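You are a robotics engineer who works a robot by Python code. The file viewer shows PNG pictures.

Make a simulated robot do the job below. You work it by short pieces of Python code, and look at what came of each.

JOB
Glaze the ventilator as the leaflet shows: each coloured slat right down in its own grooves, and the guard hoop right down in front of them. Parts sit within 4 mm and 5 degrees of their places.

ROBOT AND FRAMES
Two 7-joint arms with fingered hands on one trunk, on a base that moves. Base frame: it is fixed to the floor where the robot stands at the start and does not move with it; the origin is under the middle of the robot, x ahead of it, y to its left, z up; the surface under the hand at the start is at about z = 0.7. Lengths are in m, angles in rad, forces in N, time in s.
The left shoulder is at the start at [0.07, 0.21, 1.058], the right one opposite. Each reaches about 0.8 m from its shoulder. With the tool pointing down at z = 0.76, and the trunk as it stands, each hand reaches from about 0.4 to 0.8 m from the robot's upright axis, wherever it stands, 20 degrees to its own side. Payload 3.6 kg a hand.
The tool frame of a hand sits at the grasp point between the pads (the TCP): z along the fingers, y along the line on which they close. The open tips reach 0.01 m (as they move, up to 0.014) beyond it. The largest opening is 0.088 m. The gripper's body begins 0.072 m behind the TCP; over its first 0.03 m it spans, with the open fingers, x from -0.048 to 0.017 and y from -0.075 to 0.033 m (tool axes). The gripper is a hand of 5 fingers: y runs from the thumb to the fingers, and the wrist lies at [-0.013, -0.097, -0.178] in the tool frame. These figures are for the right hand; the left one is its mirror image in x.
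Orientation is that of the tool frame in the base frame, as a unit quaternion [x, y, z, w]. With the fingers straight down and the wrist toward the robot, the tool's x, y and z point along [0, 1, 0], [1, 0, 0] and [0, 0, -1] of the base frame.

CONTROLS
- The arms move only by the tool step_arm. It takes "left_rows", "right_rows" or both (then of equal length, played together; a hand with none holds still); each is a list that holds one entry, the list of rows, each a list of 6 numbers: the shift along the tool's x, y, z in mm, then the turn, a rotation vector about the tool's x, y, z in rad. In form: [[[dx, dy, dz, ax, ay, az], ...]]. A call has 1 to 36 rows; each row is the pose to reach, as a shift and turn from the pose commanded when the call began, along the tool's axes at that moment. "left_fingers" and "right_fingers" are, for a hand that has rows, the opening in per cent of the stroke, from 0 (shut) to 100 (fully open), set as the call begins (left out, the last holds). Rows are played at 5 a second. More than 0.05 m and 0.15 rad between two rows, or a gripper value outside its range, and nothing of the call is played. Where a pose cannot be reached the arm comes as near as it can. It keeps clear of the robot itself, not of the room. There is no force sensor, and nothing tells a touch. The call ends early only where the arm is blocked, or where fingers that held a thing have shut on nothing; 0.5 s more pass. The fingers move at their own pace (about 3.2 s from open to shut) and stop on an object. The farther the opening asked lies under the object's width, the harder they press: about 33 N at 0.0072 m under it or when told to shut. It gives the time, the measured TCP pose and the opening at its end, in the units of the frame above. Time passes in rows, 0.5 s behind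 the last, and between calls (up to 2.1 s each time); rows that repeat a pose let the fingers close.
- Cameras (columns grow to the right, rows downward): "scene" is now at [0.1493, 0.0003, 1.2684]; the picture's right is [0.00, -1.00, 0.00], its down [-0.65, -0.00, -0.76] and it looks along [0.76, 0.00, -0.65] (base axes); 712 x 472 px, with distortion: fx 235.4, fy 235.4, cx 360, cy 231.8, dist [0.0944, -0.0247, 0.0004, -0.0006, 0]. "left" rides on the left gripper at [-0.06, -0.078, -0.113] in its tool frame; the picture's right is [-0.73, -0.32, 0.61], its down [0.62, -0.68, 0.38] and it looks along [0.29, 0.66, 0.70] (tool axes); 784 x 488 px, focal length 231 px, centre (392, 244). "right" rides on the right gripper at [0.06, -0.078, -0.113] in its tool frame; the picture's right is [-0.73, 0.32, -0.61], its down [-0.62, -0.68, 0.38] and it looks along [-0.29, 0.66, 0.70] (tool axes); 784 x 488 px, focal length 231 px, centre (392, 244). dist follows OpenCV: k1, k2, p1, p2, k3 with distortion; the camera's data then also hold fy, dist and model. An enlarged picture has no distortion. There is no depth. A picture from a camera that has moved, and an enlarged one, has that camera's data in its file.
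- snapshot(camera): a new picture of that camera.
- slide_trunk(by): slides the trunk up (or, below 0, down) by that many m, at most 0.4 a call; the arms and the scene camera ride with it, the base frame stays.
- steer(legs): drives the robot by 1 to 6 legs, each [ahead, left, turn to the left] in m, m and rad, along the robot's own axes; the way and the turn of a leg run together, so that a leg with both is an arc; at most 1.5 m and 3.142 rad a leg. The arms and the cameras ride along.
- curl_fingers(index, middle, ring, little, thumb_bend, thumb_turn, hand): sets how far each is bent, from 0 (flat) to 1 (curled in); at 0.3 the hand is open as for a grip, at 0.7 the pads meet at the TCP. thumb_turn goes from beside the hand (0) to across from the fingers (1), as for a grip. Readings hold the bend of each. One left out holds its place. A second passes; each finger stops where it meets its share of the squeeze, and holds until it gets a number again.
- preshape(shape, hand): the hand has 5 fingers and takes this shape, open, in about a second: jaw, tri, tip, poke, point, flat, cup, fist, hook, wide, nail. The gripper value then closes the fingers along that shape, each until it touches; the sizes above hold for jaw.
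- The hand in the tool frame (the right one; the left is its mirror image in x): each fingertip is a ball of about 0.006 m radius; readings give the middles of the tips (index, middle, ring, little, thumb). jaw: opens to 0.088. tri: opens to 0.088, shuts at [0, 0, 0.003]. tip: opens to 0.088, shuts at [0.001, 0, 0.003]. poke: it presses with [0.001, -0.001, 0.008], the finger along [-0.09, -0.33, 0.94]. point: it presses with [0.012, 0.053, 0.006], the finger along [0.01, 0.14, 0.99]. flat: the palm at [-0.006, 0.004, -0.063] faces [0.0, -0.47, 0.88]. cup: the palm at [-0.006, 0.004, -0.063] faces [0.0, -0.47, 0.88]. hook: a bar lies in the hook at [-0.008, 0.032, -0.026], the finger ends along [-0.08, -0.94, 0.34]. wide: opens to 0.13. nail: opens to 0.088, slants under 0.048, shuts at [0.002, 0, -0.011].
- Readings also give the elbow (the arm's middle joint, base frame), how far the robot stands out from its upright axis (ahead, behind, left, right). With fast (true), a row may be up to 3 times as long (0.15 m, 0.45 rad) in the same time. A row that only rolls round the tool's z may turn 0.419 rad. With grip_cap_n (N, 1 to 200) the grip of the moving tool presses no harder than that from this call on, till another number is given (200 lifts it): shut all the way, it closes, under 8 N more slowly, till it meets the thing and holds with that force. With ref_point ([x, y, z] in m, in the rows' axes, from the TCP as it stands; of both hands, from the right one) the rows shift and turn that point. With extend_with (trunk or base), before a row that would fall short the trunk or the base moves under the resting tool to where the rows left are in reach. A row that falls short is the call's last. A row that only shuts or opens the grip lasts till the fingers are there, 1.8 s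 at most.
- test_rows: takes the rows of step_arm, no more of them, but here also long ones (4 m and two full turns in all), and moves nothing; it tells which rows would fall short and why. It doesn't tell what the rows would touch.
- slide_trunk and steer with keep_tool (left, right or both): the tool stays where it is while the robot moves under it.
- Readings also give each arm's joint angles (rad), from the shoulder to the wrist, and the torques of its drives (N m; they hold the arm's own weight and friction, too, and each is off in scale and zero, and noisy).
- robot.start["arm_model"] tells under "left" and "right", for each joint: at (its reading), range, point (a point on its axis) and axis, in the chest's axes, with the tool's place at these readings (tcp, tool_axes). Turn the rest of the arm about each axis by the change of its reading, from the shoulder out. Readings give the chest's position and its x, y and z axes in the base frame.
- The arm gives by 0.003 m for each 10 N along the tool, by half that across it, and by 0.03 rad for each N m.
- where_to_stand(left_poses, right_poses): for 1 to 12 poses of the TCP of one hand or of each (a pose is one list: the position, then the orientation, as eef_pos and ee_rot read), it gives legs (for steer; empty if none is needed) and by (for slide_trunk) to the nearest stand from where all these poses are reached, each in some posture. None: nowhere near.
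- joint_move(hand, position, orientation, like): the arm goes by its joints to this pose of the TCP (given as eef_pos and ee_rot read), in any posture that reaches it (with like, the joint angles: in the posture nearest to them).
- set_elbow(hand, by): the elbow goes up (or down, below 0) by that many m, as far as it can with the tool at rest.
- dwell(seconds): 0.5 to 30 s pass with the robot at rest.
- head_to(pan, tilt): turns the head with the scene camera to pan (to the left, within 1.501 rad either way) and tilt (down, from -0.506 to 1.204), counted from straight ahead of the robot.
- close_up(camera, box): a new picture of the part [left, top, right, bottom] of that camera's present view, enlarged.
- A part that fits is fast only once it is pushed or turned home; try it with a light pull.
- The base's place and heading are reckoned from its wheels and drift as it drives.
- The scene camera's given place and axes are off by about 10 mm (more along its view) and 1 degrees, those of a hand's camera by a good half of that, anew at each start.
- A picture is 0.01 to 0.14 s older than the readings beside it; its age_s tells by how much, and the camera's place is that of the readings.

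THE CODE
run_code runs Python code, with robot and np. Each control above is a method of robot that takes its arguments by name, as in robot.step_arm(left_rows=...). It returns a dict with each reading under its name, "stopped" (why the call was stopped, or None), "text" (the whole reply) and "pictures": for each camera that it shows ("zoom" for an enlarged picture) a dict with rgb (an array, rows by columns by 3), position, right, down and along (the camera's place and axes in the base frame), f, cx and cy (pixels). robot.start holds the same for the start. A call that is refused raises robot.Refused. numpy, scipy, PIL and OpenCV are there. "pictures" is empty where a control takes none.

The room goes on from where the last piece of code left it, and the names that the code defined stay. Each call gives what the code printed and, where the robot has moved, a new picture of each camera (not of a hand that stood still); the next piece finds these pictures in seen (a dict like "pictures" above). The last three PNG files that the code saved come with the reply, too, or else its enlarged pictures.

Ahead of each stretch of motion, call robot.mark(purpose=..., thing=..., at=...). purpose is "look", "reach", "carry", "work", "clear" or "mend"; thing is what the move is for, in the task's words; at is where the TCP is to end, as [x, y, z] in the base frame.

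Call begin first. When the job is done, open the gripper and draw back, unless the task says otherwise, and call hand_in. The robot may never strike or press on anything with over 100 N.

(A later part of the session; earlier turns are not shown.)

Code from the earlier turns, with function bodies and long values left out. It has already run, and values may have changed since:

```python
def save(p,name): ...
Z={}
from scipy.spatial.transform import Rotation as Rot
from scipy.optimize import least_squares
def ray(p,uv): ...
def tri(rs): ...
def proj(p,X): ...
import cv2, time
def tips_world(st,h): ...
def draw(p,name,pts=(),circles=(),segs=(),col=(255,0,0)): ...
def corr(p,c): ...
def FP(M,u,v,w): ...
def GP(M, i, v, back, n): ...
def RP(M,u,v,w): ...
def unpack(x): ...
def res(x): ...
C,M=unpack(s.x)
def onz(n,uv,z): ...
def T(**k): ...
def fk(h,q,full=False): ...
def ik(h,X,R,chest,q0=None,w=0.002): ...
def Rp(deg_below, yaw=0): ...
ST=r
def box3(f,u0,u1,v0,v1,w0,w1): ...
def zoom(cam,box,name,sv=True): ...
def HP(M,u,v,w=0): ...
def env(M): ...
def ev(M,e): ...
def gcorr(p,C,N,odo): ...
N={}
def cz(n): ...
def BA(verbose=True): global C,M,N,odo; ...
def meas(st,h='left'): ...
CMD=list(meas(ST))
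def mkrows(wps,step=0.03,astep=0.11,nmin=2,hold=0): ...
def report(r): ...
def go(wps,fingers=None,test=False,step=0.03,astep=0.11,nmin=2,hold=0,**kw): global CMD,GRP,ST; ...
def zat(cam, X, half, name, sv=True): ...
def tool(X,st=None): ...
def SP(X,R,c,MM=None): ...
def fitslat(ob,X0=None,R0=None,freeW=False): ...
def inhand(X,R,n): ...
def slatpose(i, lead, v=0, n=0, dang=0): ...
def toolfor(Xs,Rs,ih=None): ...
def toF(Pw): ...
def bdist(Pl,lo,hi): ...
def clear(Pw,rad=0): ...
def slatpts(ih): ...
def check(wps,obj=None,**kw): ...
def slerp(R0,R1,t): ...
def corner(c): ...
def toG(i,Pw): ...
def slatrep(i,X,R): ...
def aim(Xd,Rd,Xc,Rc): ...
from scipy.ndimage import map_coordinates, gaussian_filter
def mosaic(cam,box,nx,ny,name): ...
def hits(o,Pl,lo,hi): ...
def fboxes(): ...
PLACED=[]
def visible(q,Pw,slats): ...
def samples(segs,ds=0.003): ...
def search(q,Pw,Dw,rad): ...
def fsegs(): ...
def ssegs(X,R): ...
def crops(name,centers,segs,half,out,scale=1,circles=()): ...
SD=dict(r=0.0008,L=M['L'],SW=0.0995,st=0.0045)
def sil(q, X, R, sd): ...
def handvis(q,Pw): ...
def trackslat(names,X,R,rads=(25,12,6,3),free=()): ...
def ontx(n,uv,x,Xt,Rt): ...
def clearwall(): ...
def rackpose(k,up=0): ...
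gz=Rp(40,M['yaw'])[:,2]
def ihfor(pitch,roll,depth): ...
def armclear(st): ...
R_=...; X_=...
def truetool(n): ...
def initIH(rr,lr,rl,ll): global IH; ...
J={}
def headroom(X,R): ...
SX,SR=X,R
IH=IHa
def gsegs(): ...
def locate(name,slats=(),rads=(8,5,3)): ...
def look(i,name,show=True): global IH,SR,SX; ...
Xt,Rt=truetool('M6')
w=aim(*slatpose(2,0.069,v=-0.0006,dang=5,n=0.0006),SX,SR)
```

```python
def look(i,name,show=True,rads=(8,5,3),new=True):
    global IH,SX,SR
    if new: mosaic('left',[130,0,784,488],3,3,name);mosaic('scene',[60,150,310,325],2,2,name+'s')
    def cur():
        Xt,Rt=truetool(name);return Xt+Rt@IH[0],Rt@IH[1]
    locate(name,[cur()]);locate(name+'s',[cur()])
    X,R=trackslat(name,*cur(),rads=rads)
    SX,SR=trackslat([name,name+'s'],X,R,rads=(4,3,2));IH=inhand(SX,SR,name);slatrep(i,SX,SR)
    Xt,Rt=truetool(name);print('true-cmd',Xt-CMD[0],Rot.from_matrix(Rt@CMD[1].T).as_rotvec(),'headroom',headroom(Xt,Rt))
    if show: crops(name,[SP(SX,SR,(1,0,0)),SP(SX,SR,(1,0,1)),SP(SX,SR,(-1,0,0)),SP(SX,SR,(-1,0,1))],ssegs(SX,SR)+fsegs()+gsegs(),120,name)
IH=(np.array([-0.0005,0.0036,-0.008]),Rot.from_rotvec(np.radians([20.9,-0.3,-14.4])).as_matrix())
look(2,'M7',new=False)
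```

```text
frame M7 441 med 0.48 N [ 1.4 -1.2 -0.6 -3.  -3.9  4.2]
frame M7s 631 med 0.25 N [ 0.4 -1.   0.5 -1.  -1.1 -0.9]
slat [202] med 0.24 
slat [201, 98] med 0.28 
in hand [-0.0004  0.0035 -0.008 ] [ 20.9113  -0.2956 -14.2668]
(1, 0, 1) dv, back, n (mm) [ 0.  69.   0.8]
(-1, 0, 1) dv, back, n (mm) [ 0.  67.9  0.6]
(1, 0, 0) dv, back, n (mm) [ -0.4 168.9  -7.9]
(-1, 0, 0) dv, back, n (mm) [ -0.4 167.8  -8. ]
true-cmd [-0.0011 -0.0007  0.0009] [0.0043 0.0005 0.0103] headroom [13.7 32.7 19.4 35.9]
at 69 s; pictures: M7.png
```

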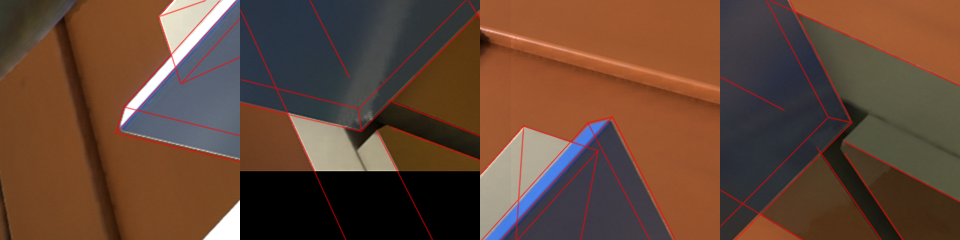

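```python
w=aim(*slatpose(2,0.058,v=-0.0003,dang=5,n=0.0005),SX,SR)
go([w],step=0.005,astep=0.018)
look(2,'M8')
```

```text
t 70.3 stopped None pos [0.5748 0.3024 0.9596] err mm [-0.2  0.8 -0.8] rot err [0.0064 0.0028 0.0058]
 q [1.484, 1.669, -1.993, 2.115, -1.478, -0.866, 2.536] elbow [0.1353, 0.4484, 1.0449] chest [0.0744, -0.0695, 1.059]
 tau [5.3, 0.56, 6.74, 1.22, -0.36, -1.33, -0.01] w 0.0 bend [0.69, 0.71, 0.71, 0.71, 0.68, 1.0]
 tips [[-0.0055, 0.0054, 0.0035], [0.0107, 0.0044, 0.0031], [0.0239, 0.0024, -0.0007], [0.0354, 0.0025, -0.0094], [0.001, -0.006, 0.0006]]
frame M8 525 med 0.55 N [-0.2 -0.8 -0.6 -4.6 -2.5  2. ]
frame M8s 621 med 0.25 N [ 0.3 -1.1  0.5 -1.2 -1.  -0.9]
slat [196] med 0.23 
slat [195, 92] med 0.26 
in hand [-0.0002  0.0034 -0.0081] [ 20.6054  -0.4405 -14.4215]
(1, 0, 1) dv, back, n (mm) [-0.2 58.1  0.4]
(-1, 0, 1) dv, back, n (mm) [-0.2 57.9  0.8]
(1, 0, 0) dv, back, n (mm) [ -0.2 158.   -8.5]
(-1, 0, 0) dv, back, n (mm) [ -0.2 157.8  -8.2]
true-cmd [-0.0011 -0.0008  0.0008] [0.0076 0.0033 0.0133] headroom [ 5.9 23.6 12.4 27.5]
at 70 s; pictures: scene, left, M8.png
```

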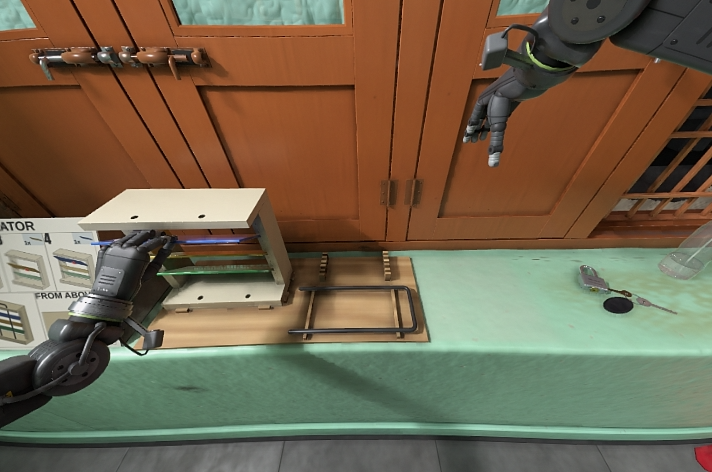

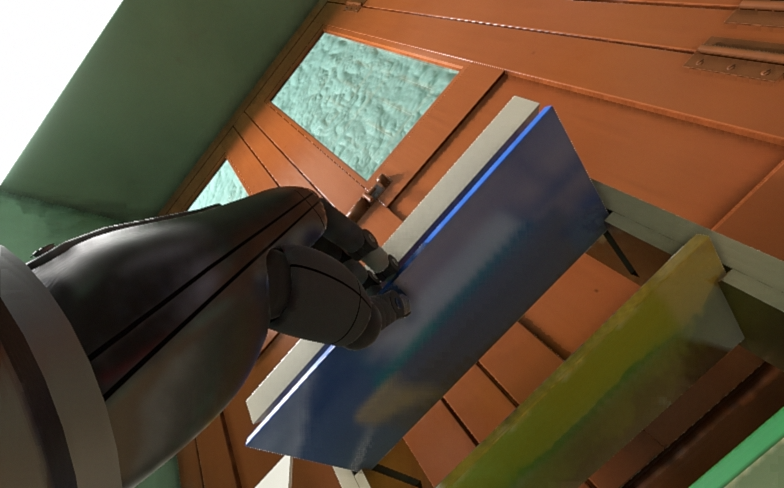

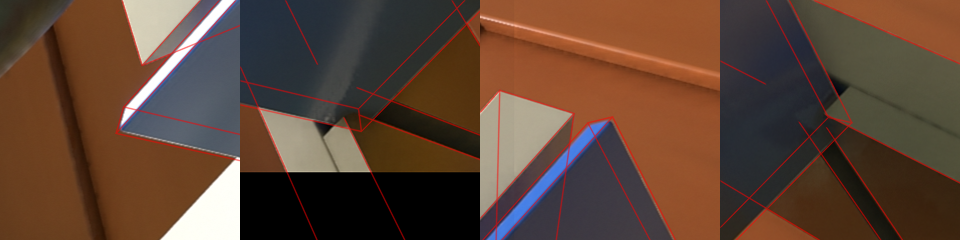

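```python
def pitched(w,deg,piv=(0.001,-0.0005,0.002)):
    X,R=w;c=X+R@np.array(piv);D=Rot.from_rotvec(-np.radians(deg)*Rp(40,M['yaw'])[:,0]).as_matrix();return c+D@(X-c),D@R
w=pitched(aim(*slatpose(2,0.0535,v=-0.0002,dang=4.3,n=0.0005),SX,SR),15)
print(headroom(w[0]+[-0.0011,-0.0008,0.0008],w[1]))
go([w],step=0.005,astep=0.045,test=True);
```

```text
[ 7.2 29.  13.5 31.8]
8 every row is in reach
left fingertips at the last pose, as now bent (base frame): [[0.58, 0.295, 0.963], [0.58, 0.311, 0.965], [0.578, 0.324, 0.966], [0.57, 0.337, 0.969], [0.579, 0.304, 0.953]]
at 70 s; pictures: scene
```

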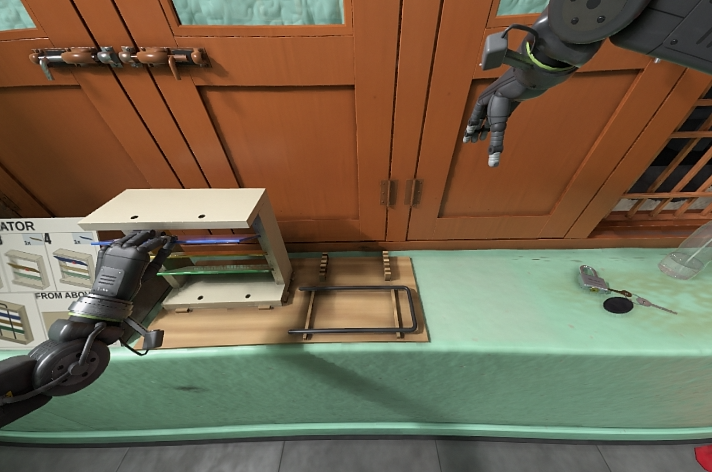

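```python
Xt,Rt=truetool('M8');Xs,Rs=slatpose(2,0.0535,v=-0.0002,dang=4.3,n=0.0005)
Xn,Rn=pitched(toolfor(Xs,Rs),15)
go([w],step=0.005,astep=0.045,grip_cap_n=20)
IH=(Rn.T@(Xs-Xn),Rn.T@Rs)
look(2,'M9',rads=(14,8,5,3))
zat('scene',CMD[0]+[0.02,0,0],50,'M9z');
```

```text
t 72.4 stopped None pos [0.5762 0.3033 0.9556] err mm [-2.8  1.7 -2.3] rot err [-0.0046  0.0173  0.0069]
 q [1.405, 1.52, -2.056, 1.97, -1.599, -1.234, 2.573] elbow [0.1801, 0.4435, 1.04] chest [0.0741, -0.0693, 1.059]
 tau [8.13, 0.68, 8.19, 0.96, -0.39, -1.65, -0.09] w 0.0016 bend [0.69, 0.7, 0.71, 0.71, 0.68, 1.0]
 tips [[-0.0051, 0.0072, 0.0031], [0.0079, 0.0049, 0.0029], [0.0236, 0.0017, 0.0003], [0.0354, 0.0025, -0.0094], [0.0001, -0.0073, 0.0019]]
frame M9 338 med 0.46 N [-0.3 -1.9 -0.1 -2.5 -0.2  3.4]
frame M9s 640 med 0.25 N [ 0.6 -0.9  0.3 -0.9 -1.4 -1.2]
slat [159] med 0.29 
slat [154, 44] med 0.35 
in hand [ 0.0033  0.0048 -0.0084] [ 33.0989  -3.2916 -13.3924]
(1, 0, 1) dv, back, n (mm) [ 1.  52.3  2.8]
(-1, 0, 1) dv, back, n (mm) [ 1.1 57.5 -3.2]
(1, 0, 0) dv, back, n (mm) [  3.2 152.1  -7.1]
(-1, 0, 0) dv, back, n (mm) [  3.3 157.3 -13. ]
true-cmd [-0.0026 -0.0005 -0.0006] [-0.0011  0.0196  0.0107] headroom [ 8.5 29.8 15.1 32.9]
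at 72 s; pictures: scene, left, M9.png, M9z.png
```

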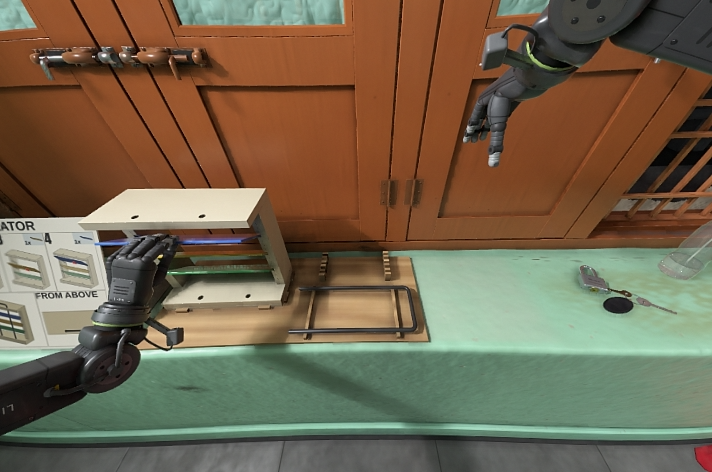

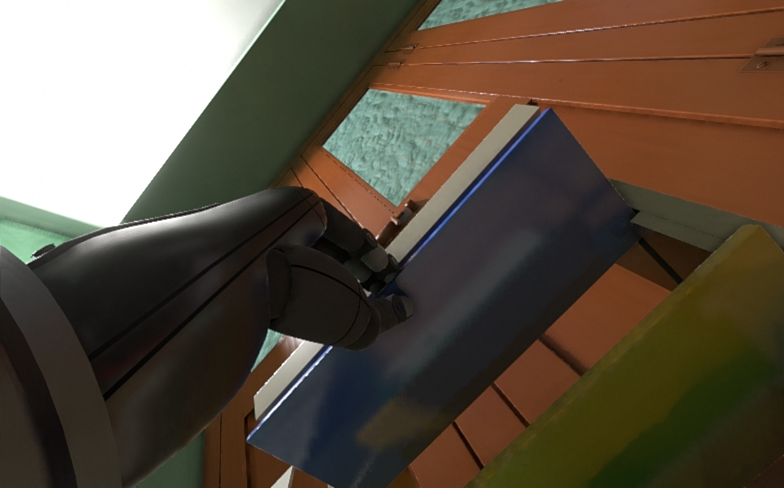

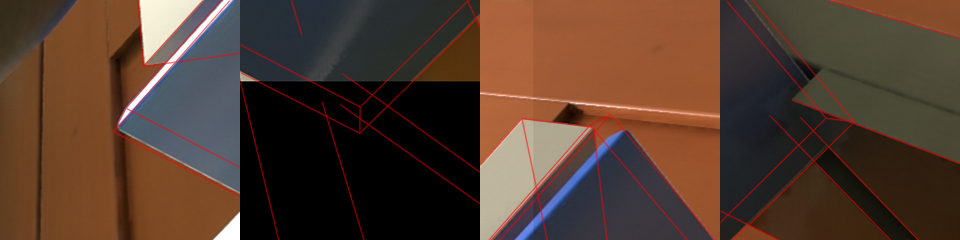

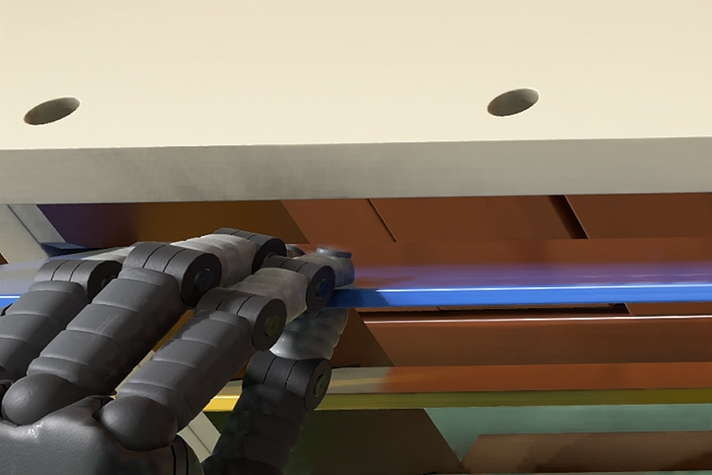

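```python
def ingroove(i,x):
    Xs,Rs=slatpose(i,x[0],v=x[1],dang=x[2],n=0.0005);c=SP(Xs,Rs,(0,0,1));D=Rot.from_rotvec(Rp(40,M['yaw'])[:,1]*np.radians(x[3])).as_matrix();return c+D@(Xs-c),D@Rs
def gridfit(i,names,x0,span=(0.004,0.002,1.5,1.0)):
    from scipy.optimize import differential_evolution
    Q=[cz(n) for n in names];D=[]
    for q in Q:
        Pw,Dw,v=sil(q,*ingroove(i,x0),SD);v&=visible(q,Pw,[(a,b,0.002) for a,b in PLACED])&handvis(q,Pw)
        im=q['sm'];ch=cv2.GaussianBlur(im[...,2]-im[...,0],(0,0),1.0);g=np.hypot(cv2.Sobel(ch,-1,1,0),cv2.Sobel(ch,-1,0,1));D.append((q,np.where(v)[0],np.sqrt(g)))
    def f(x):
        s=0
        for q,idx,g in D:
            u=proj(q,sil(q,*ingroove(i,x),SD)[0][idx])-0.5;s-=map_coordinates(g,[u[:,1],u[:,0]],order=1).sum()
        return s
    r=differential_evolution(f,[(a-b,a+b) for a,b in zip(x0,span)],popsize=12,maxiter=40,seed=1,tol=1e-3,polish=False);print('groove fit lead,v,dang,yaw',r.x);return r.x
def look2(name,x0,new=True,span=(0.004,0.002,1.5,1.0)):
    global SX,SR,IH
    if new: mosaic('left',[130,0,784,488],3,3,name);mosaic('scene',[60,150,310,325],2,2,name+'s')
    locate(name,[ingroove(2,x0)]);locate(name+'s',[ingroove(2,x0)])
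    x=gridfit(2,[name,name+'s'],x0,span);SX,SR=ingroove(2,x);IH=inhand(SX,SR,name)
    Xt,Rt=truetool(name);print('true-cmd',Xt-CMD[0],Rot.from_matrix(Rt@CMD[1].T).as_rotvec(),'headroom',headroom(Xt,Rt))
    crops(name,[SP(SX,SR,(1,0,0)),SP(SX,SR,(0,0,1)),SP(SX,SR,(-1,0,0)),SP(SX,SR,(-1,0,1))],ssegs(SX,SR)+fsegs()+gsegs(),120,name);return x
x=look2('M9',[0.055,0,5,0],new=False)
for lead,dang in [(.05,3.6),(.046,2.8),(.042,2.2),(.036,1.6),(.03,1.2),(.02,0.8),(.01,.5),(0,.3)]:
    print(lead,dang,'jam',round(np.degrees(0.0012/max(1e-4,0.065-lead)),1),headroom(*toolfor(*slatpose(2,lead,dang=dang,n=0.0005))))
```

```text
frame M9 245 med 0.21 N [-0.2 -1.8  0.1 -2.4  0.2  3.2]
frame M9s 641 med 0.25 N [ 0.6 -0.9  0.3 -0.9 -1.4 -1.2]
groove fit lead,v,dang,yaw [0.0539 0.0002 5.67   0.333 ]
in hand [-0.0002  0.0055 -0.0073] [ 33.3172  -1.3994 -14.0558]
true-cmd [-0.0023 -0.0005 -0.0006] [-0.001   0.0197  0.0102] headroom [ 8.3 29.6 14.9 32.6]
0.05 3.6 jam 4.6 [ 2.6 23.3 10.3 26.5]
0.046 2.8 jam 3.6 [-0.3 19.   8.5 22.2]
0.042 2.2 jam 3.0 [-0.3 15.   8.3 18.2]
0.036 1.6 jam 2.4 [ 2.6  9.4 10.4 12.7]
0.03 1.2 jam 2.0 [ 5.9  4.1 13.7  7.4]
0.02 0.8 jam 1.5 [11.8 -2.7 19.6  1.3]
0.01 0.5 jam 1.3 [17.9  0.1 25.6  4.4]
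0 0.3 jam 1.1 [24.   6.2 31.7 10.5]
at 72 s; pictures: M9.png
```

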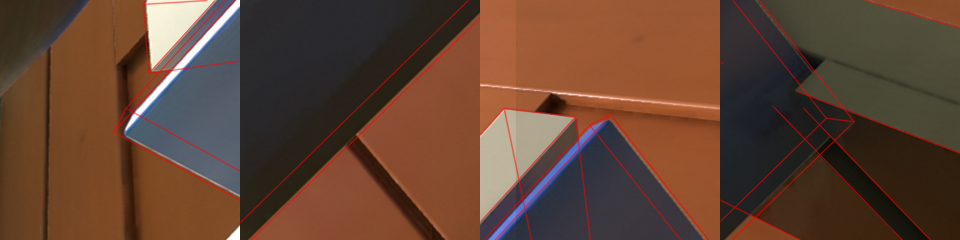

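```python
Xt,Rt=truetool('M9')
for nm,uv,xx in [('mDIP',(272,256),0.0035),('mPIP',(205,279),0.0022),('iDIP',(324,289),-0.014),('mDIPtop',(268,236),0.0045),('mDIPtop2',(222,229),0.015),('mPIPtop',(200,251),0.003),('mPIPtop2',(140,241),0.016),('rPIPtop',(55,256),0.028)]:
    p=ontx('M9z',uv,xx,Xt,Rt);print(nm,J.get(nm),p,'slat frame',IH[1].T@(p-IH[0]));J[nm]=p
def stage(lead,dang,extra): return pitched(toolfor(*slatpose(2,lead,dang=dang,n=0.0005)),extra)
for lead,dang,ex in [(.05,4.2,1),(.046,3.3,2),(.042,2.7,3),(.036,2.0,4),(.03,1.5,5),(.02,1.0,6),(.015,.8,6),(.01,.5,6),(0,.3,6)]:
    print(lead,dang,headroom(*stage(lead,dang,ex)))
wp=[aim(*stage(*a),Xt,Rt) for a in [(.046,3.3,2),(.040,2.4,3.5),(.032,1.6,5),(.02,1,6),(0,.3,6)]]
go(wp,step=0.004,astep=0.02,test=True);
```

```text
mDIP [ 0.0045  0.0181 -0.0045] [ 0.0035  0.014  -0.0011] slat frame [0.0013 0.011  0.0003]
mPIP [ 0.0022  0.0327 -0.0274] [ 0.0022  0.0262 -0.0231] slat frame [-0.0019  0.0087 -0.0246]
iDIP [-0.014   0.0135 -0.008 ] [-0.014   0.0145 -0.0093] slat frame [-0.0154  0.0031 -0.0052]
mDIPtop [ 0.0055  0.0241 -0.004 ] [0.0045 0.0188 0.001 ] slat frame [ 0.001   0.0163 -0.0006]
mDIPtop2 None [0.015  0.019  0.0003] slat frame [ 0.0112  0.0184 -0.0023]
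mPIPtop [ 0.003   0.04   -0.0272] [ 0.003   0.033  -0.0206] slat frame [-0.0028  0.0157 -0.0262]
mPIPtop2 [ 0.016   0.037  -0.0279] [ 0.016   0.0334 -0.0212] slat frame [ 0.0098  0.0185 -0.0281]
rPIPtop [ 0.028   0.0311 -0.0312] [ 0.028  0.034 -0.031] slat frame [ 0.0217  0.0164 -0.0378]
0.05 4.2 [ 3.6 20.7 12.1 27.9]
0.046 3.3 [ 3.2 16.9 10.1 24.1]
0.042 2.7 [ 4.7 13.4  9.5 20.7]
0.036 2.0 [ 7.7  8.4 10.8 15.6]
0.03 1.5 [11.   4.5 14.  11. ]
0.02 1.0 [16.8  4.  19.9  6.4]
0.015 0.8 [19.8  6.6 22.8  6.2]
0.01 0.5 [22.6  9.3 25.6  7.6]
0 0.3 [28.8 15.4 31.7 13.6]
16 every row is in reach
left fingertips at the last pose, as now bent (base frame): [[0.627, 0.295, 0.936], [0.628, 0.308, 0.938], [0.626, 0.323, 0.938], [0.616, 0.337, 0.941], [0.626, 0.303, 0.924]]
at 72 s; pictures: scene
```

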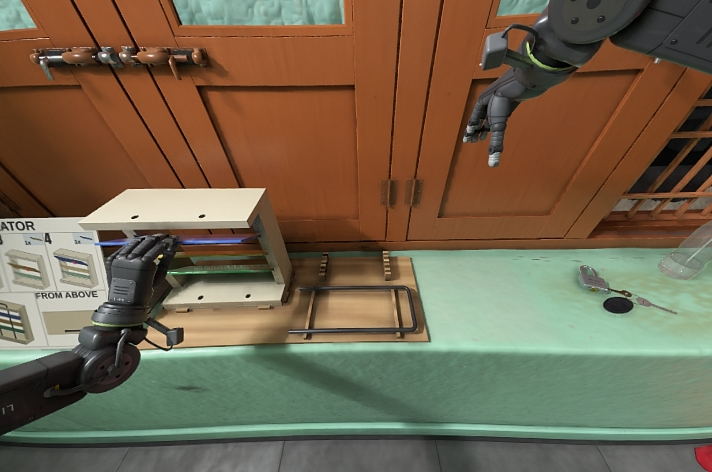

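```python
wp=[aim(*stage(*a),Xt,Rt) for a in [(.050,4.3,1),(.046,3.4,2),(.041,2.6,3),(.034,1.9,4)]]
go(wp,step=0.004,astep=0.02,grip_cap_n=15)
x=look2('O1',[0.037,0,2,0],span=(0.008,0.002,1.5,1.0))
zat('scene',CMD[0]+[0.0,0,0],50,'O1z');
```

```text
t 74.8 stopped None pos [0.596  0.2998 0.9486] err mm [-1.7 -1.9 -1.2] rot err [-0.0029  0.0122  0.0041]
 q [1.388, 1.447, -2.047, 1.888, -1.585, -1.262, 2.597] elbow [0.2049, 0.4422, 1.0349] chest [0.0742, -0.0699, 1.0589]
 tau [9.81, 2.6, 8.2, 0.93, -0.24, -1.69, -0.13] w 0.0016 bend [0.68, 0.7, 0.71, 0.71, 0.68, 1.0]
 tips [[-0.0039, 0.0062, 0.0044], [0.0078, 0.0044, 0.0021], [0.0236, 0.0017, 0.0003], [0.0354, 0.0025, -0.0094], [0.0, -0.0087, 0.0027]]
frame O1 263 med 0.3 N [-1.1 -1.9 -1.5 -1.5 -1.8  1.8]
frame O1s 588 med 0.25 N [ 0.7 -0.8  0.1 -1.2 -1.5 -1.4]
groove fit lead,v,dang,yaw [ 0.0315 -0.0004  1.7872 -0.0323]
in hand [-0.0002  0.0044 -0.0054] [ 37.8215  -1.9307 -14.1589]
true-cmd [-0.0018 -0.001  -0.0001] [0.0002 0.0126 0.0086] headroom [ 8.4  6.4 11.4 13.5]
at 75 s; pictures: scene, left, O1.png, O1z.png
```

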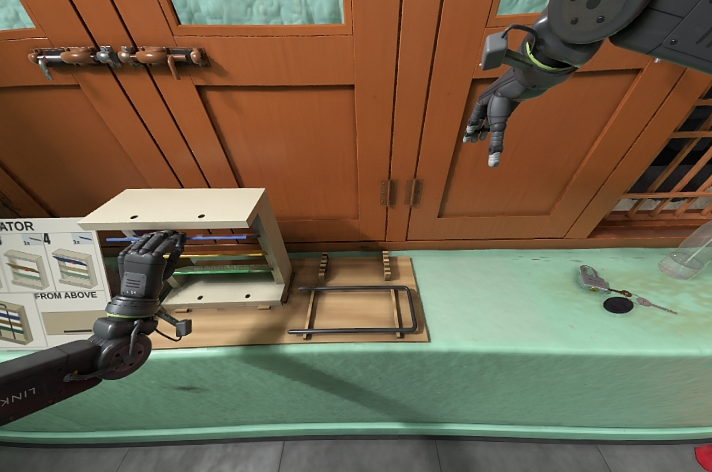

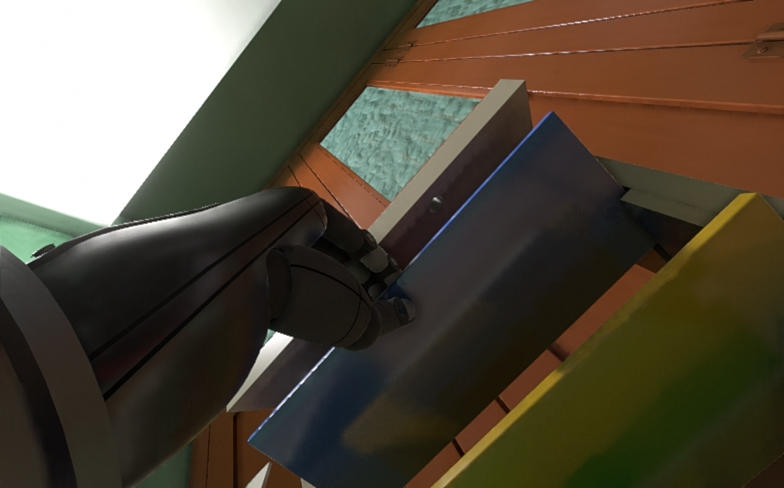

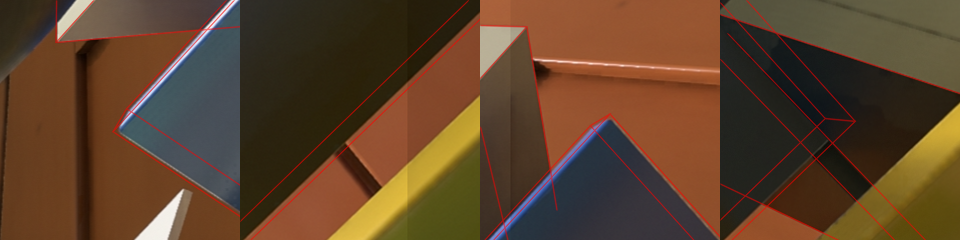

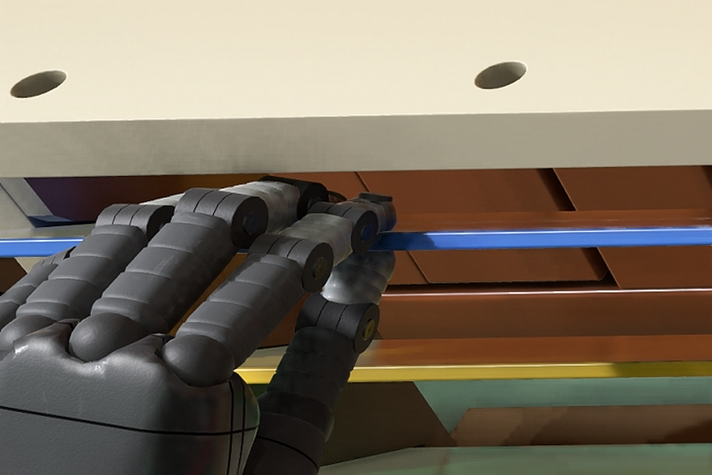

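```python
Xt,Rt=truetool('O1')
wp=[aim(*stage(*a),Xt,Rt) for a in [(.022,1.25,0),(.012,0.9,0),(-0.001,0.6,0)]]
robot.mark(purpose='carry',thing='blue slat',at=[float(v) for v in wp[-1][0]])
go(wp,step=0.006,astep=0.02)
x=look2('O2',[0.001,0,0.7,0],span=(0.005,0.002,1.0,1.0))
zat('scene',CMD[0]+[0.0,0,0],50,'O2z');
```

```text
t 76.8 stopped None pos [0.6217 0.3017 0.9306] err mm [-2.2  0.   0.2] rot err [0.003  0.0052 0.0053]
 q [1.309, 1.356, -1.983, 1.775, -1.566, -1.267, 2.621] elbow [0.2261, 0.4362, 1.0227] chest [0.0734, -0.0694, 1.0576]
 tau [9.2, 2.5, 7.4, -0.09, 0.02, -1.27, -0.15] w 0.0021 bend [0.69, 0.7, 0.71, 0.71, 0.68, 1.0]
 tips [[-0.001, 0.0077, 0.0021], [0.0078, 0.0044, 0.0021], [0.0239, 0.0023, 0.0005], [0.0354, 0.0025, -0.0094], [0.0007, -0.0096, 0.0024]]
frame O2 122 med 0.06 N [ 1.  -0.6  0.8  5.1  0.6  0.1]
frame O2s 568 med 0.25 N [-0.1 -0.1 -1.  -0.9 -0.1 -0.5]
groove fit lead,v,dang,yaw [-0.0014  0.002   0.805  -0.208 ]
in hand [ 0.0015  0.0016 -0.008 ] [ 38.2424  -2.0055 -14.6096]
true-cmd [ 0.0009 -0.0012  0.0016] [0.0053 0.0014 0.0035] headroom [26.  12.4 29.  10.5]
at 77 s; pictures: scene, left, O2.png, O2z.png
```

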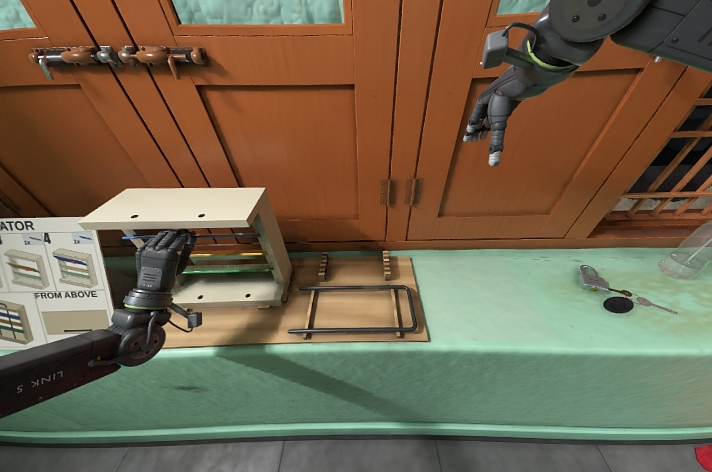

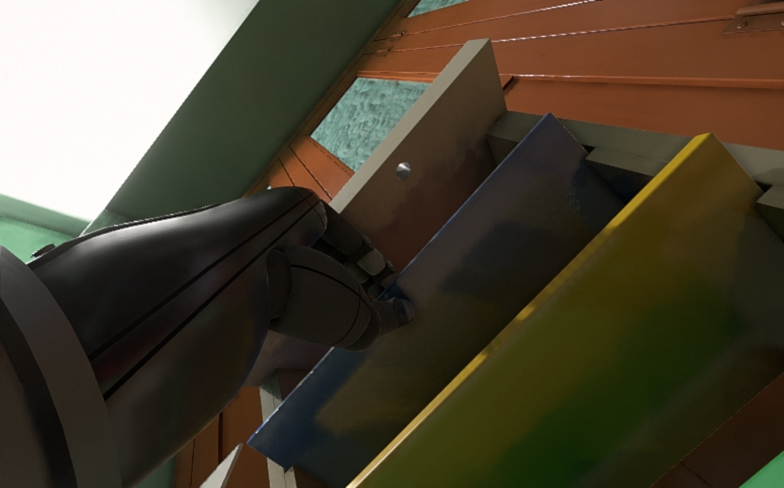

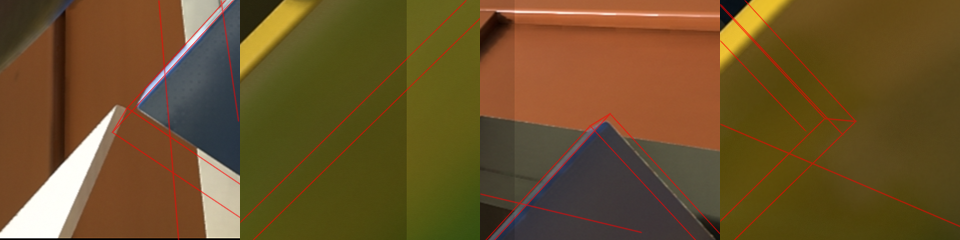

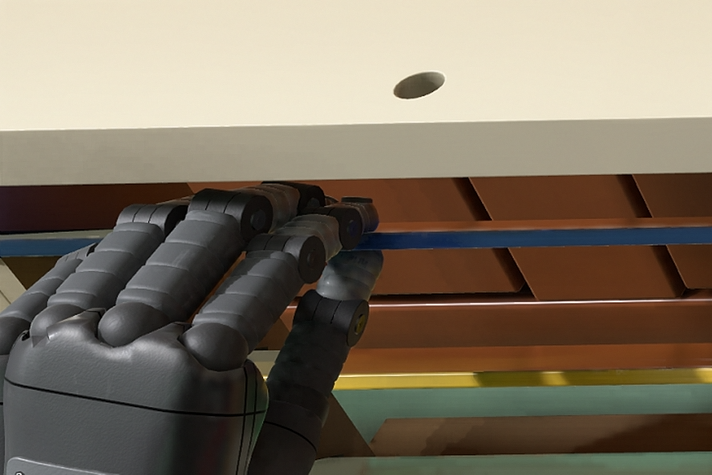

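```python
HD=dict(hw=0.060,hl=0.300,rc=0.02,rr=0.005)
def hline(hd):
    w,l,rc=hd['hw'],hd['hl'],hd['rc'];P_=[];D_=[]
    for s in (1,-1):
        for y in np.linspace(-l+0.012,-rc,70): P_.append([s*w,y,0]);D_.append([0,1,0])
        for t in np.linspace(0.1,np.pi/2-0.1,10): P_.append([s*(w-rc+rc*np.cos(t)),-rc+rc*np.sin(t),0]);D_.append([-s*np.sin(t),np.cos(t),0])
    for x_ in np.linspace(-w+rc,w-rc,30): P_.append([x_,0,0]);D_.append([1,0,0])
    return np.array(P_,float),np.array(D_,float)
def hsil(q,X,R,hd):
    P_,D_=hline(hd);P_=X+P_@R.T;D_=D_@R.T;nn=np.cross(P_-q['position'],D_);nn/=np.linalg.norm(nn,axis=1)[:,None]
    return np.vstack([P_+hd['rr']*nn,P_-hd['rr']*nn]),np.vstack([D_,D_])
def htip(X,R,s,hd=None):
    hd=hd or HD;return X+R@np.array([s*hd['hw'],-hd['hl'],0])
def trackhoop(names,X,R,rads=(8,5,3,2),free=(),tips=(),hand=True):
    Q=[cz(n) for n in names];hd=dict(HD)
    for rad in rads:
        D=[]
        for q in Q:
            Pw,Dw=hsil(q,X,R,hd);v=visible(q,Pw,[])
            if hand and 'st' in q: v&=handvis(q,Pw)
            idx=np.where(v)[0]
            if len(idx)==0: continue
            e,nn,ok=search(q,Pw[idx],Dw[idx],rad);D.append((q,idx[ok],e[ok],nn[ok]))
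        def up(x):
            h2=dict(hd)
            for k,d in zip(free,x[6:]): h2[k]+=d
            return X+x[:3],R@Rot.from_rotvec(x[3:6]).as_matrix(),h2
        def f(x):
            a=up(x);return np.concatenate([((proj(q,hsil(q,*a)[0][idx])-e)*nn).sum(1)/max(0.7,rad/6) for q,idx,e,nn in D]+[np.tile((proj(cz(n),htip(a[0],a[1],s,a[2]))-uv)/1.5,8) for n,s,uv in tips]+[x/0.05])
        s=least_squares(f,np.zeros(6+len(free)),loss='cauchy',x_scale=0.001);X,R,hd=up(s.x)
    print('hoop',[len(d[1]) for d in D],'med',round(np.median(np.abs(s.fun))*0.7,2),{k:round(float(v),4) for k,v in hd.items()} if free else '');return X,R,hd
def hsegs(n,X,R):
    Pw,Dw=hsil(cz(n),X,R,HD);S=[(p-0.0008*d,p+0.0008*d) for p,d in zip(Pw,Dw)]
    for s in (1,-1): S.append((htip(X,R,s)-0.002*R[:,0],htip(X,R,s)+0.002*R[:,0]))
    return S
mosaic('scene',[280,275,430,345],2,1,'P1');mosaic('right',[0,170,240,400],1,2,'P2')
HR=Rp(90,-np.pi/2+M['hyaw']);HX=HP(M,0,-0.300)
tips=[('A3',1,(111,244)),('A3',-1,(69,418)),('A4',1,(477,287)),('A4',-1,(604,457))]
HX,HR,hd=trackhoop(['A3','A4','A5','i','s3','f'],HX,HR,free=('hw','hl','rc','rr'),tips=tips,hand=False)
print(HX,np.degrees(Rot.from_matrix(HR@Rp(90,-np.pi/2).T).as_rotvec()));HD.update(hd)
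X_,R_,_=trackhoop(['P1','P2','K4'],HX,HR,hand=False);print(X_,np.degrees(Rot.from_matrix(R_@Rp(90,-np.pi/2).T).as_rotvec()))
draw(cz('A3'),'P1',segs=hsegs('A3',HX,HR))
print('board',T(s2=(659,326),f=(571,460),i=(781,126),A3=(644,455)))
```

```text
Traceback (most recent call last):
  File "code71", line 40, in <module>
    HX,HR,hd=trackhoop(['A3','A4','A5','i','s3','f'],HX,HR,free=('hw','hl','rc','rr'),tips=tips,hand=False)
             ~~~~~~~~~^^^^^^^^^^^^^^^^^^^^^^^^^^^^^^^^^^^^^^^^^^^^^^^^^^^^^^^^^^^^^^^^^^^^^^^^^^^^^^^^^^^^^
  File "code71", line 24, in trackhoop
    e,nn,ok=search(q,Pw[idx],Dw[idx],rad);D.append((q,idx[ok],e[ok],nn[ok]))
            ~~~~~~^^^^^^^^^^^^^^^^^^^^^^^
  File "code36", line 47, in search
    pr=pr+np.stack([map_coordinates(q['sm'][...,c],[g[...,1],g[...,0]],order=1,mode='nearest') for c in range(3)],-1)/3
                                    ~^^^^^^
KeyError: 'sm'
at 77 s; pictures: 453_zoom.png, 454_zoom.png, 455_zoom.png
```

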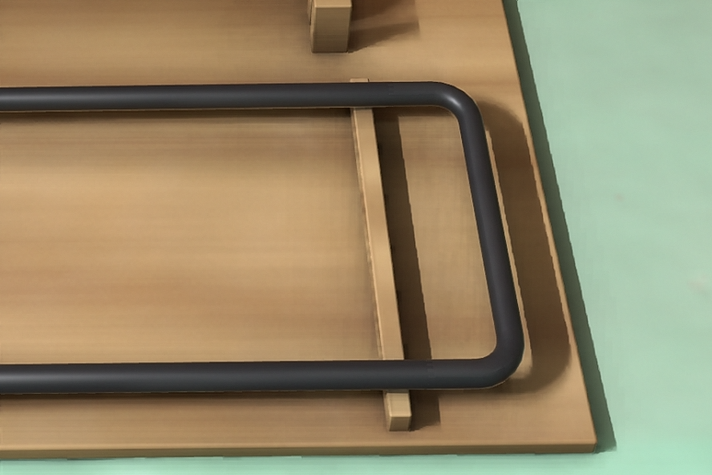

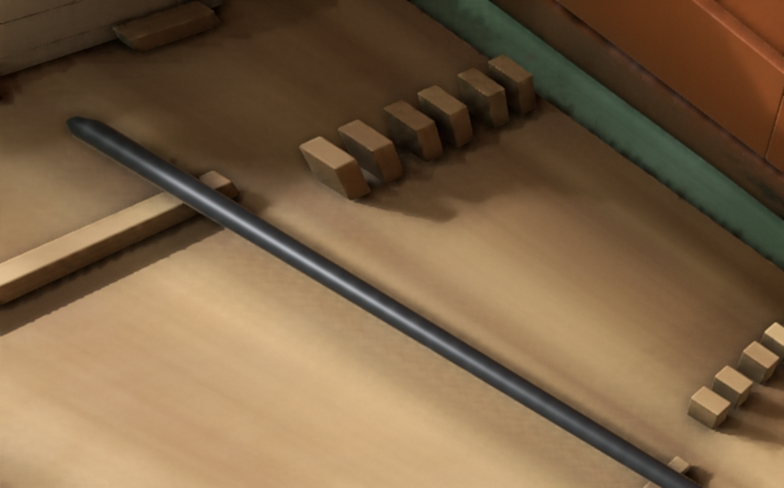

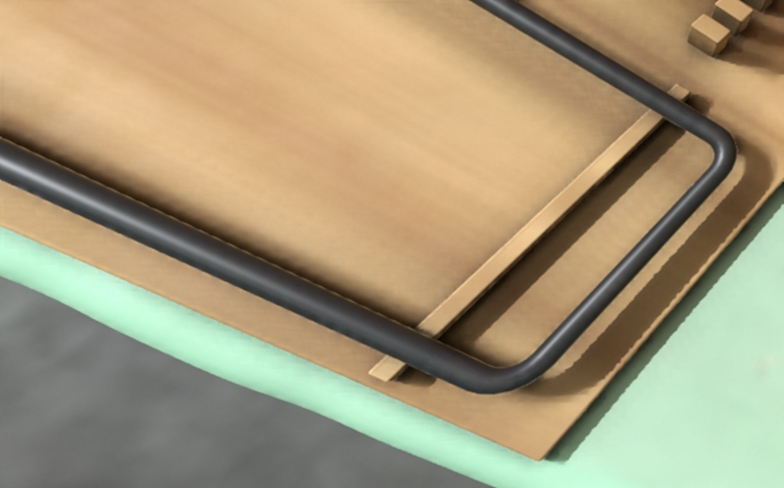

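```python
def sm(n): Z[n]['sm']=cv2.GaussianBlur(np.sqrt(np.asarray(Z[n]['rgb']).astype(np.float32))*16,(0,0),1.0)
for n in ['A3','A4','A5','i','s3','f']: sm(n)
HX,HR,hd=trackhoop(['A3','A4','A5','i','s3','f'],HX,HR,free=('hw','hl','rc','rr'),tips=tips,hand=False)
print(HX,np.degrees(Rot.from_matrix(HR@Rp(90,-np.pi/2).T).as_rotvec()));HD.update(hd)
X_,R_,_=trackhoop(['P1','P2','K4'],HX,HR,hand=False);print(X_,np.degrees(Rot.from_matrix(R_@Rp(90,-np.pi/2).T).as_rotvec()))
draw(cz('A3'),'P1',segs=hsegs('A3',HX,HR))
print('board',T(s2=(659,326),f=(571,460),i=(781,126),A3=(644,455)))
o,d=ray(cz('F4'),(733,199));o=toF(o);d=toF(d+[M['fx'],M['fy'],M['fz']]);print('plate bottom',o+d*(0-o[0])/d[0])
o,d=ray(cz('F4'),(781,229));o=toF(o);d=toF(d+[M['fx'],M['fy'],M['fz']]);print('sole bottom',o+d*(0-o[0])/d[0])
```

```text
hoop [377, 136, 134, 380, 134, 380] med 0.24 {'hw': 0.0599, 'hl': 0.3009, 'rc': 0.0144, 'rr': 0.0048}
[ 0.5622 -0.1856  0.7284] [-0.4597  0.1094 -0.7961]
hoop [368, 323, 97] med 0.34 
[ 0.5624 -0.1856  0.7266] [-0.6344 -0.5042 -1.0183]
board (array([ 0.4865, -0.2119,  0.7108]), array([1.4, 0.6, 3.4, 2. ]))
plate bottom [ 0.     -0.1469 -0.0186]
sole bottom [ 0.     -0.1468 -0.0274]
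at 77 s; pictures: P1.png
```

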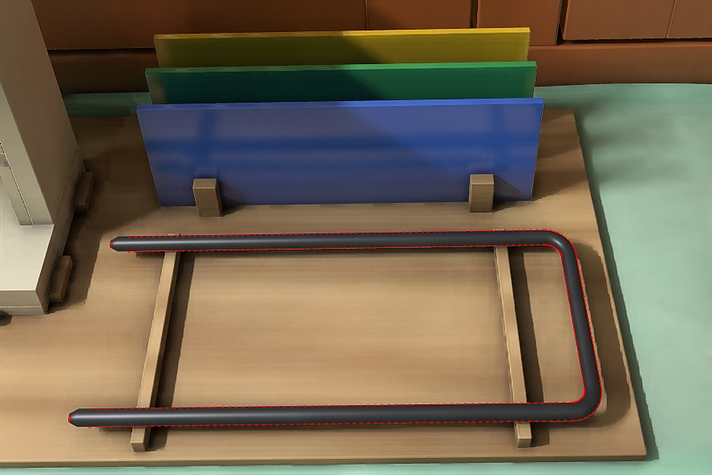

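```python
gn=Rp(40,M['yaw'])[:,1]
w1=CMD[0]-0.016*gz-0.0035*gn;w2=w1+[-0.035,0,0.0]
robot.mark(purpose='clear',thing='blue slat',at=[float(v) for v in w2])
go([(CMD[0]-0.001*gz-0.0015*gn,CMD[1])],fingers=16,nmin=1,hold=2,grip_cap_n=200)
zat('scene',CMD[0]+[0.0,0,0],50,'O3z');
```

```text
t 78.0 stopped None pos [0.6211 0.3011 0.9296] err mm [-1.1 -0.6 -0.3] rot err [0.0039 0.0003 0.0037]
 q [1.307, 1.356, -1.983, 1.775, -1.567, -1.274, 2.62] elbow [0.2261, 0.4362, 1.0227] chest [0.0736, -0.0693, 1.0576]
 tau [7.49, 2.96, 5.14, 0.8, -0.08, -0.62, -0.01] w 0.0155 bend [0.63, 0.64, 0.64, 0.64, 0.62, 1.0]
 tips [[-0.0023, 0.0129, 0.0032], [0.0093, 0.0128, 0.0032], [0.0235, 0.013, 0.0008], [0.0359, 0.0159, -0.01], [0.0, -0.0149, 0.002]]
at 78 s; pictures: scene, left, O3z.png
```

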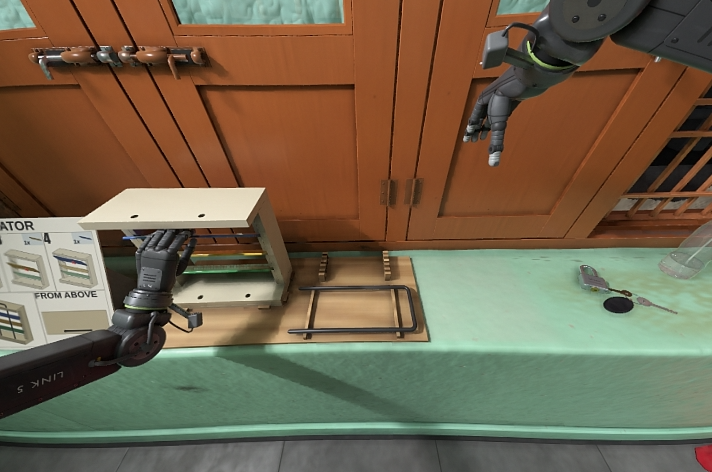

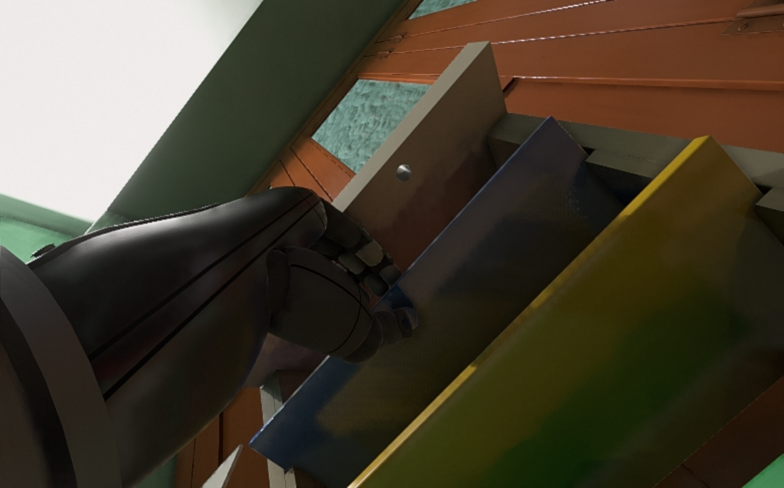

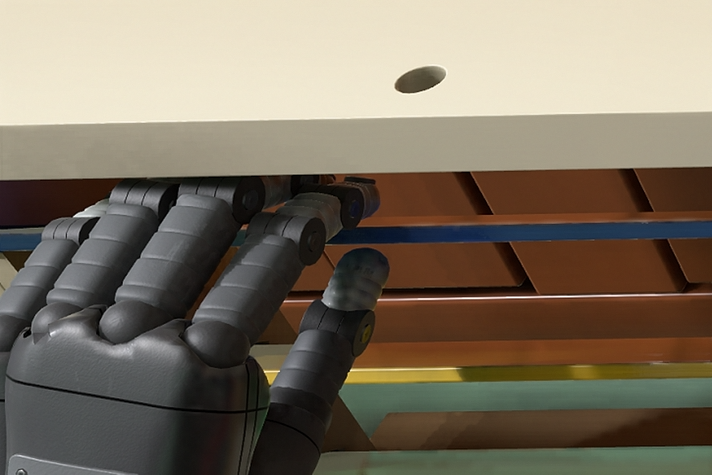

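```python
PLACED.append(slatpose(2,-0.0003,n=-0.0005))
HX=np.array([0.5623,-0.1856,0.7272]);HR=Rp(90,-np.pi/2-0.014)
def ihh(tilt,roll,org=(0.002,0,0.001)): return np.array(org),Rot.from_euler('xz',[-tilt,roll],degrees=True).as_matrix()
IHH=ihh(20,-16)
Xg,Rg=toolfor(HX,HR,IHH);print(Xg,Rg)
X0,R0=CMD
wpa=[(X0-0.012*gz-0.002*gn,R0),(X0-0.024*gz-0.010*gn,R0),(X0+[-0.055,-0.005,-0.008],R0)]
for r_ in mkrows(wpa,step=0.009):
    X=X0+R0@np.array(r_[:3])/1000;print(np.round(X-X0,4))
sv=CMD;CMD=[wpa[-1][0],R0]
Rm=Rp(60,-0.25)
wpb=[([0.555,0.22,0.875],slerp(R0,Rm,.5)),([0.55,0.10,0.85],Rm),([0.555,-0.06,0.825],slerp(Rm,Rg,.55)),(Xg+[0,0.005,0.055],slerp(Rm,Rg,.98)),(Xg+[0,0,0.03],Rg)]
check(wpb,step=0.032,astep=0.125);CMD=sv
go(wpa+wpb+[(Xg,Rg)],step=0.04,astep=0.14,test=True);
```

```text
[ 0.5604 -0.1854  0.7283] [[ 0.9575 -0.2883  0.0048]
 [-0.2724 -0.8993  0.342 ]
 [-0.0943 -0.3288 -0.9397]]
[-0.0025  0.      0.002 ]
[-0.0084  0.0001  0.0056]
[-0.0165  0.0002  0.0072]
[-0.0249  0.0003  0.0078]
[-0.0327 -0.      0.0067]
[-0.0402 -0.0011  0.0037]
[-0.0475 -0.0027 -0.001 ]
[-0.0529 -0.0043 -0.0058]
[-0.055 -0.005 -0.008]
[0.566 0.292 0.917] hand top 0.045
[0.563 0.28  0.906] hand top 0.049
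[0.56  0.264 0.894] hand top 0.054
[0.557 0.245 0.884] hand top 0.059
[0.555 0.224 0.876] hand top 0.063
[0.554 0.2   0.87 ] hand top 0.066
[0.552 0.171 0.864] hand top 0.068
[0.551 0.141 0.858] hand top 0.064
[0.55  0.113 0.853] hand top 0.062
[0.55  0.09  0.848] hand top 0.066
[0.55  0.068 0.845] hand top 0.075
[0.55  0.048 0.842] hand top 0.085
[0.551 0.028 0.839] hand top 0.088
[0.551 0.01  0.837] hand table 0.093
[ 0.552 -0.008  0.835] hand table 0.091
[ 0.553 -0.027  0.832] hand table 0.089
[ 0.554 -0.045  0.828] hand table 0.086
[ 0.555 -0.064  0.824] hand table 0.082
[ 0.556 -0.084  0.819] hand table 0.076
[ 0.557 -0.104  0.813] hand table 0.070
[ 0.558 -0.124  0.807] hand table 0.064
[ 0.559 -0.143  0.8  ] hand table 0.057
[ 0.56  -0.161  0.793] hand table 0.050
[ 0.56  -0.177  0.785] hand table 0.042
[ 0.56  -0.184  0.77 ] hand table 0.026
[ 0.56  -0.185  0.758] hand table 0.014
26 every row is in reach
left fingertips at the last pose, as now bent (base frame): [[0.553, -0.195, 0.722], [0.565, -0.198, 0.721], [0.578, -0.203, 0.722], [0.59, -0.212, 0.73], [0.564, -0.171, 0.732]]
at 78 s; pictures: scene
```

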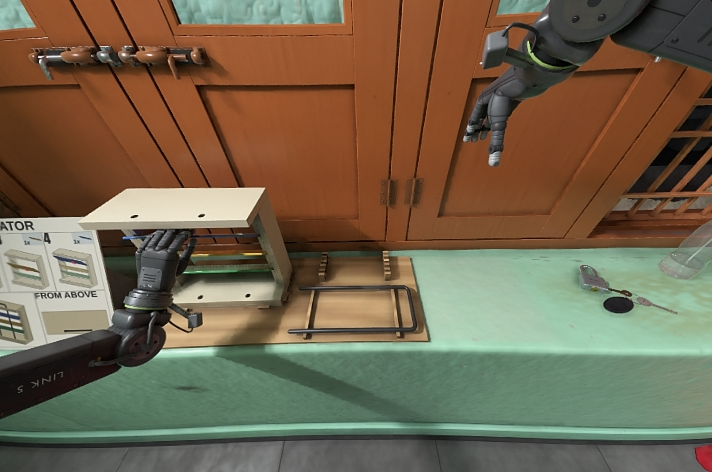

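```python
robot.mark(purpose='clear',thing='blue slat',at=[float(v) for v in wpa[-1][0]])
go(wpa,step=0.009)
robot.mark(purpose='reach',thing='guard hoop',at=[float(v) for v in Xg])
go(wpb,step=0.032,astep=0.125,fingers=26);armclear(ST)
mosaic('left',[130,0,784,488],3,3,'Q1');mosaic('scene',[60,150,310,325],2,2,'Q1s')
X,R,_=trackhoop(['Q1'],HX,HR,rads=(14,8,5,3));print(X-HX,np.degrees(Rot.from_matrix(R@HR.T).as_rotvec()))
crops('Q1',[X],hsegs('Q1',X,R),330,'Q1',scale=0.55)
```

```text
t 80.4 stopped None pos [0.5657 0.2954 0.922 ] err mm [-1.5 -1.3  0.1] rot err [ 0.0028 -0.001   0.0066]
 q [1.243, 1.473, -2.005, 1.932, -1.632, -1.339, 2.562] elbow [0.1914, 0.4446, 1.0285] chest [0.0734, -0.0693, 1.0576]
 tau [5.26, 2.94, 4.46, 1.01, -0.14, -0.65, -0.03] w 0.0148 bend [0.64, 0.64, 0.63, 0.63, 0.63, 1.0]
 tips [[-0.0055, 0.0131, 0.0027], [0.0097, 0.0133, 0.0033], [0.0235, 0.013, 0.0008], [0.0359, 0.0159, -0.01], [0.0009, -0.0139, 0.0022]]
t 87.0 stopped None pos [ 0.5602 -0.1858  0.7589] err mm [-0.2 -0.4  0.6] rot err [ 0.0035 -0.0024 -0.0007]
 q [1.525, -0.12, -1.871, 0.986, 1.997, -1.15, -0.84] elbow [0.4414, 0.0761, 1.0329] chest [0.0744, -0.0716, 1.0558]
 tau [13.82, -0.77, 4.87, -0.69, 0.31, 0.03, -0.05] w 0.0227 bend [0.6, 0.6, 0.6, 0.59, 0.6, 1.0]
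 tips [[-0.004, 0.0165, 0.0025], [0.0097, 0.0171, 0.0026], [0.0229, 0.0168, -0.0001], [0.0349, 0.0205, -0.0102], [0.0007, -0.0182, 0.0023]]
forearm axis clearance {'top': 0.14, 'bot': 0.321, 'pl': 0.388, 'pr': 0.181, 'wall': 0.175, 'table': 0.228, 'leaf': 0.429}
hoop [164] med 0.23 
[0.0009 0.0012 0.0017] [0.0203 4.2779 0.116 ]
at 87 s; pictures: scene, left, Q1.png
```

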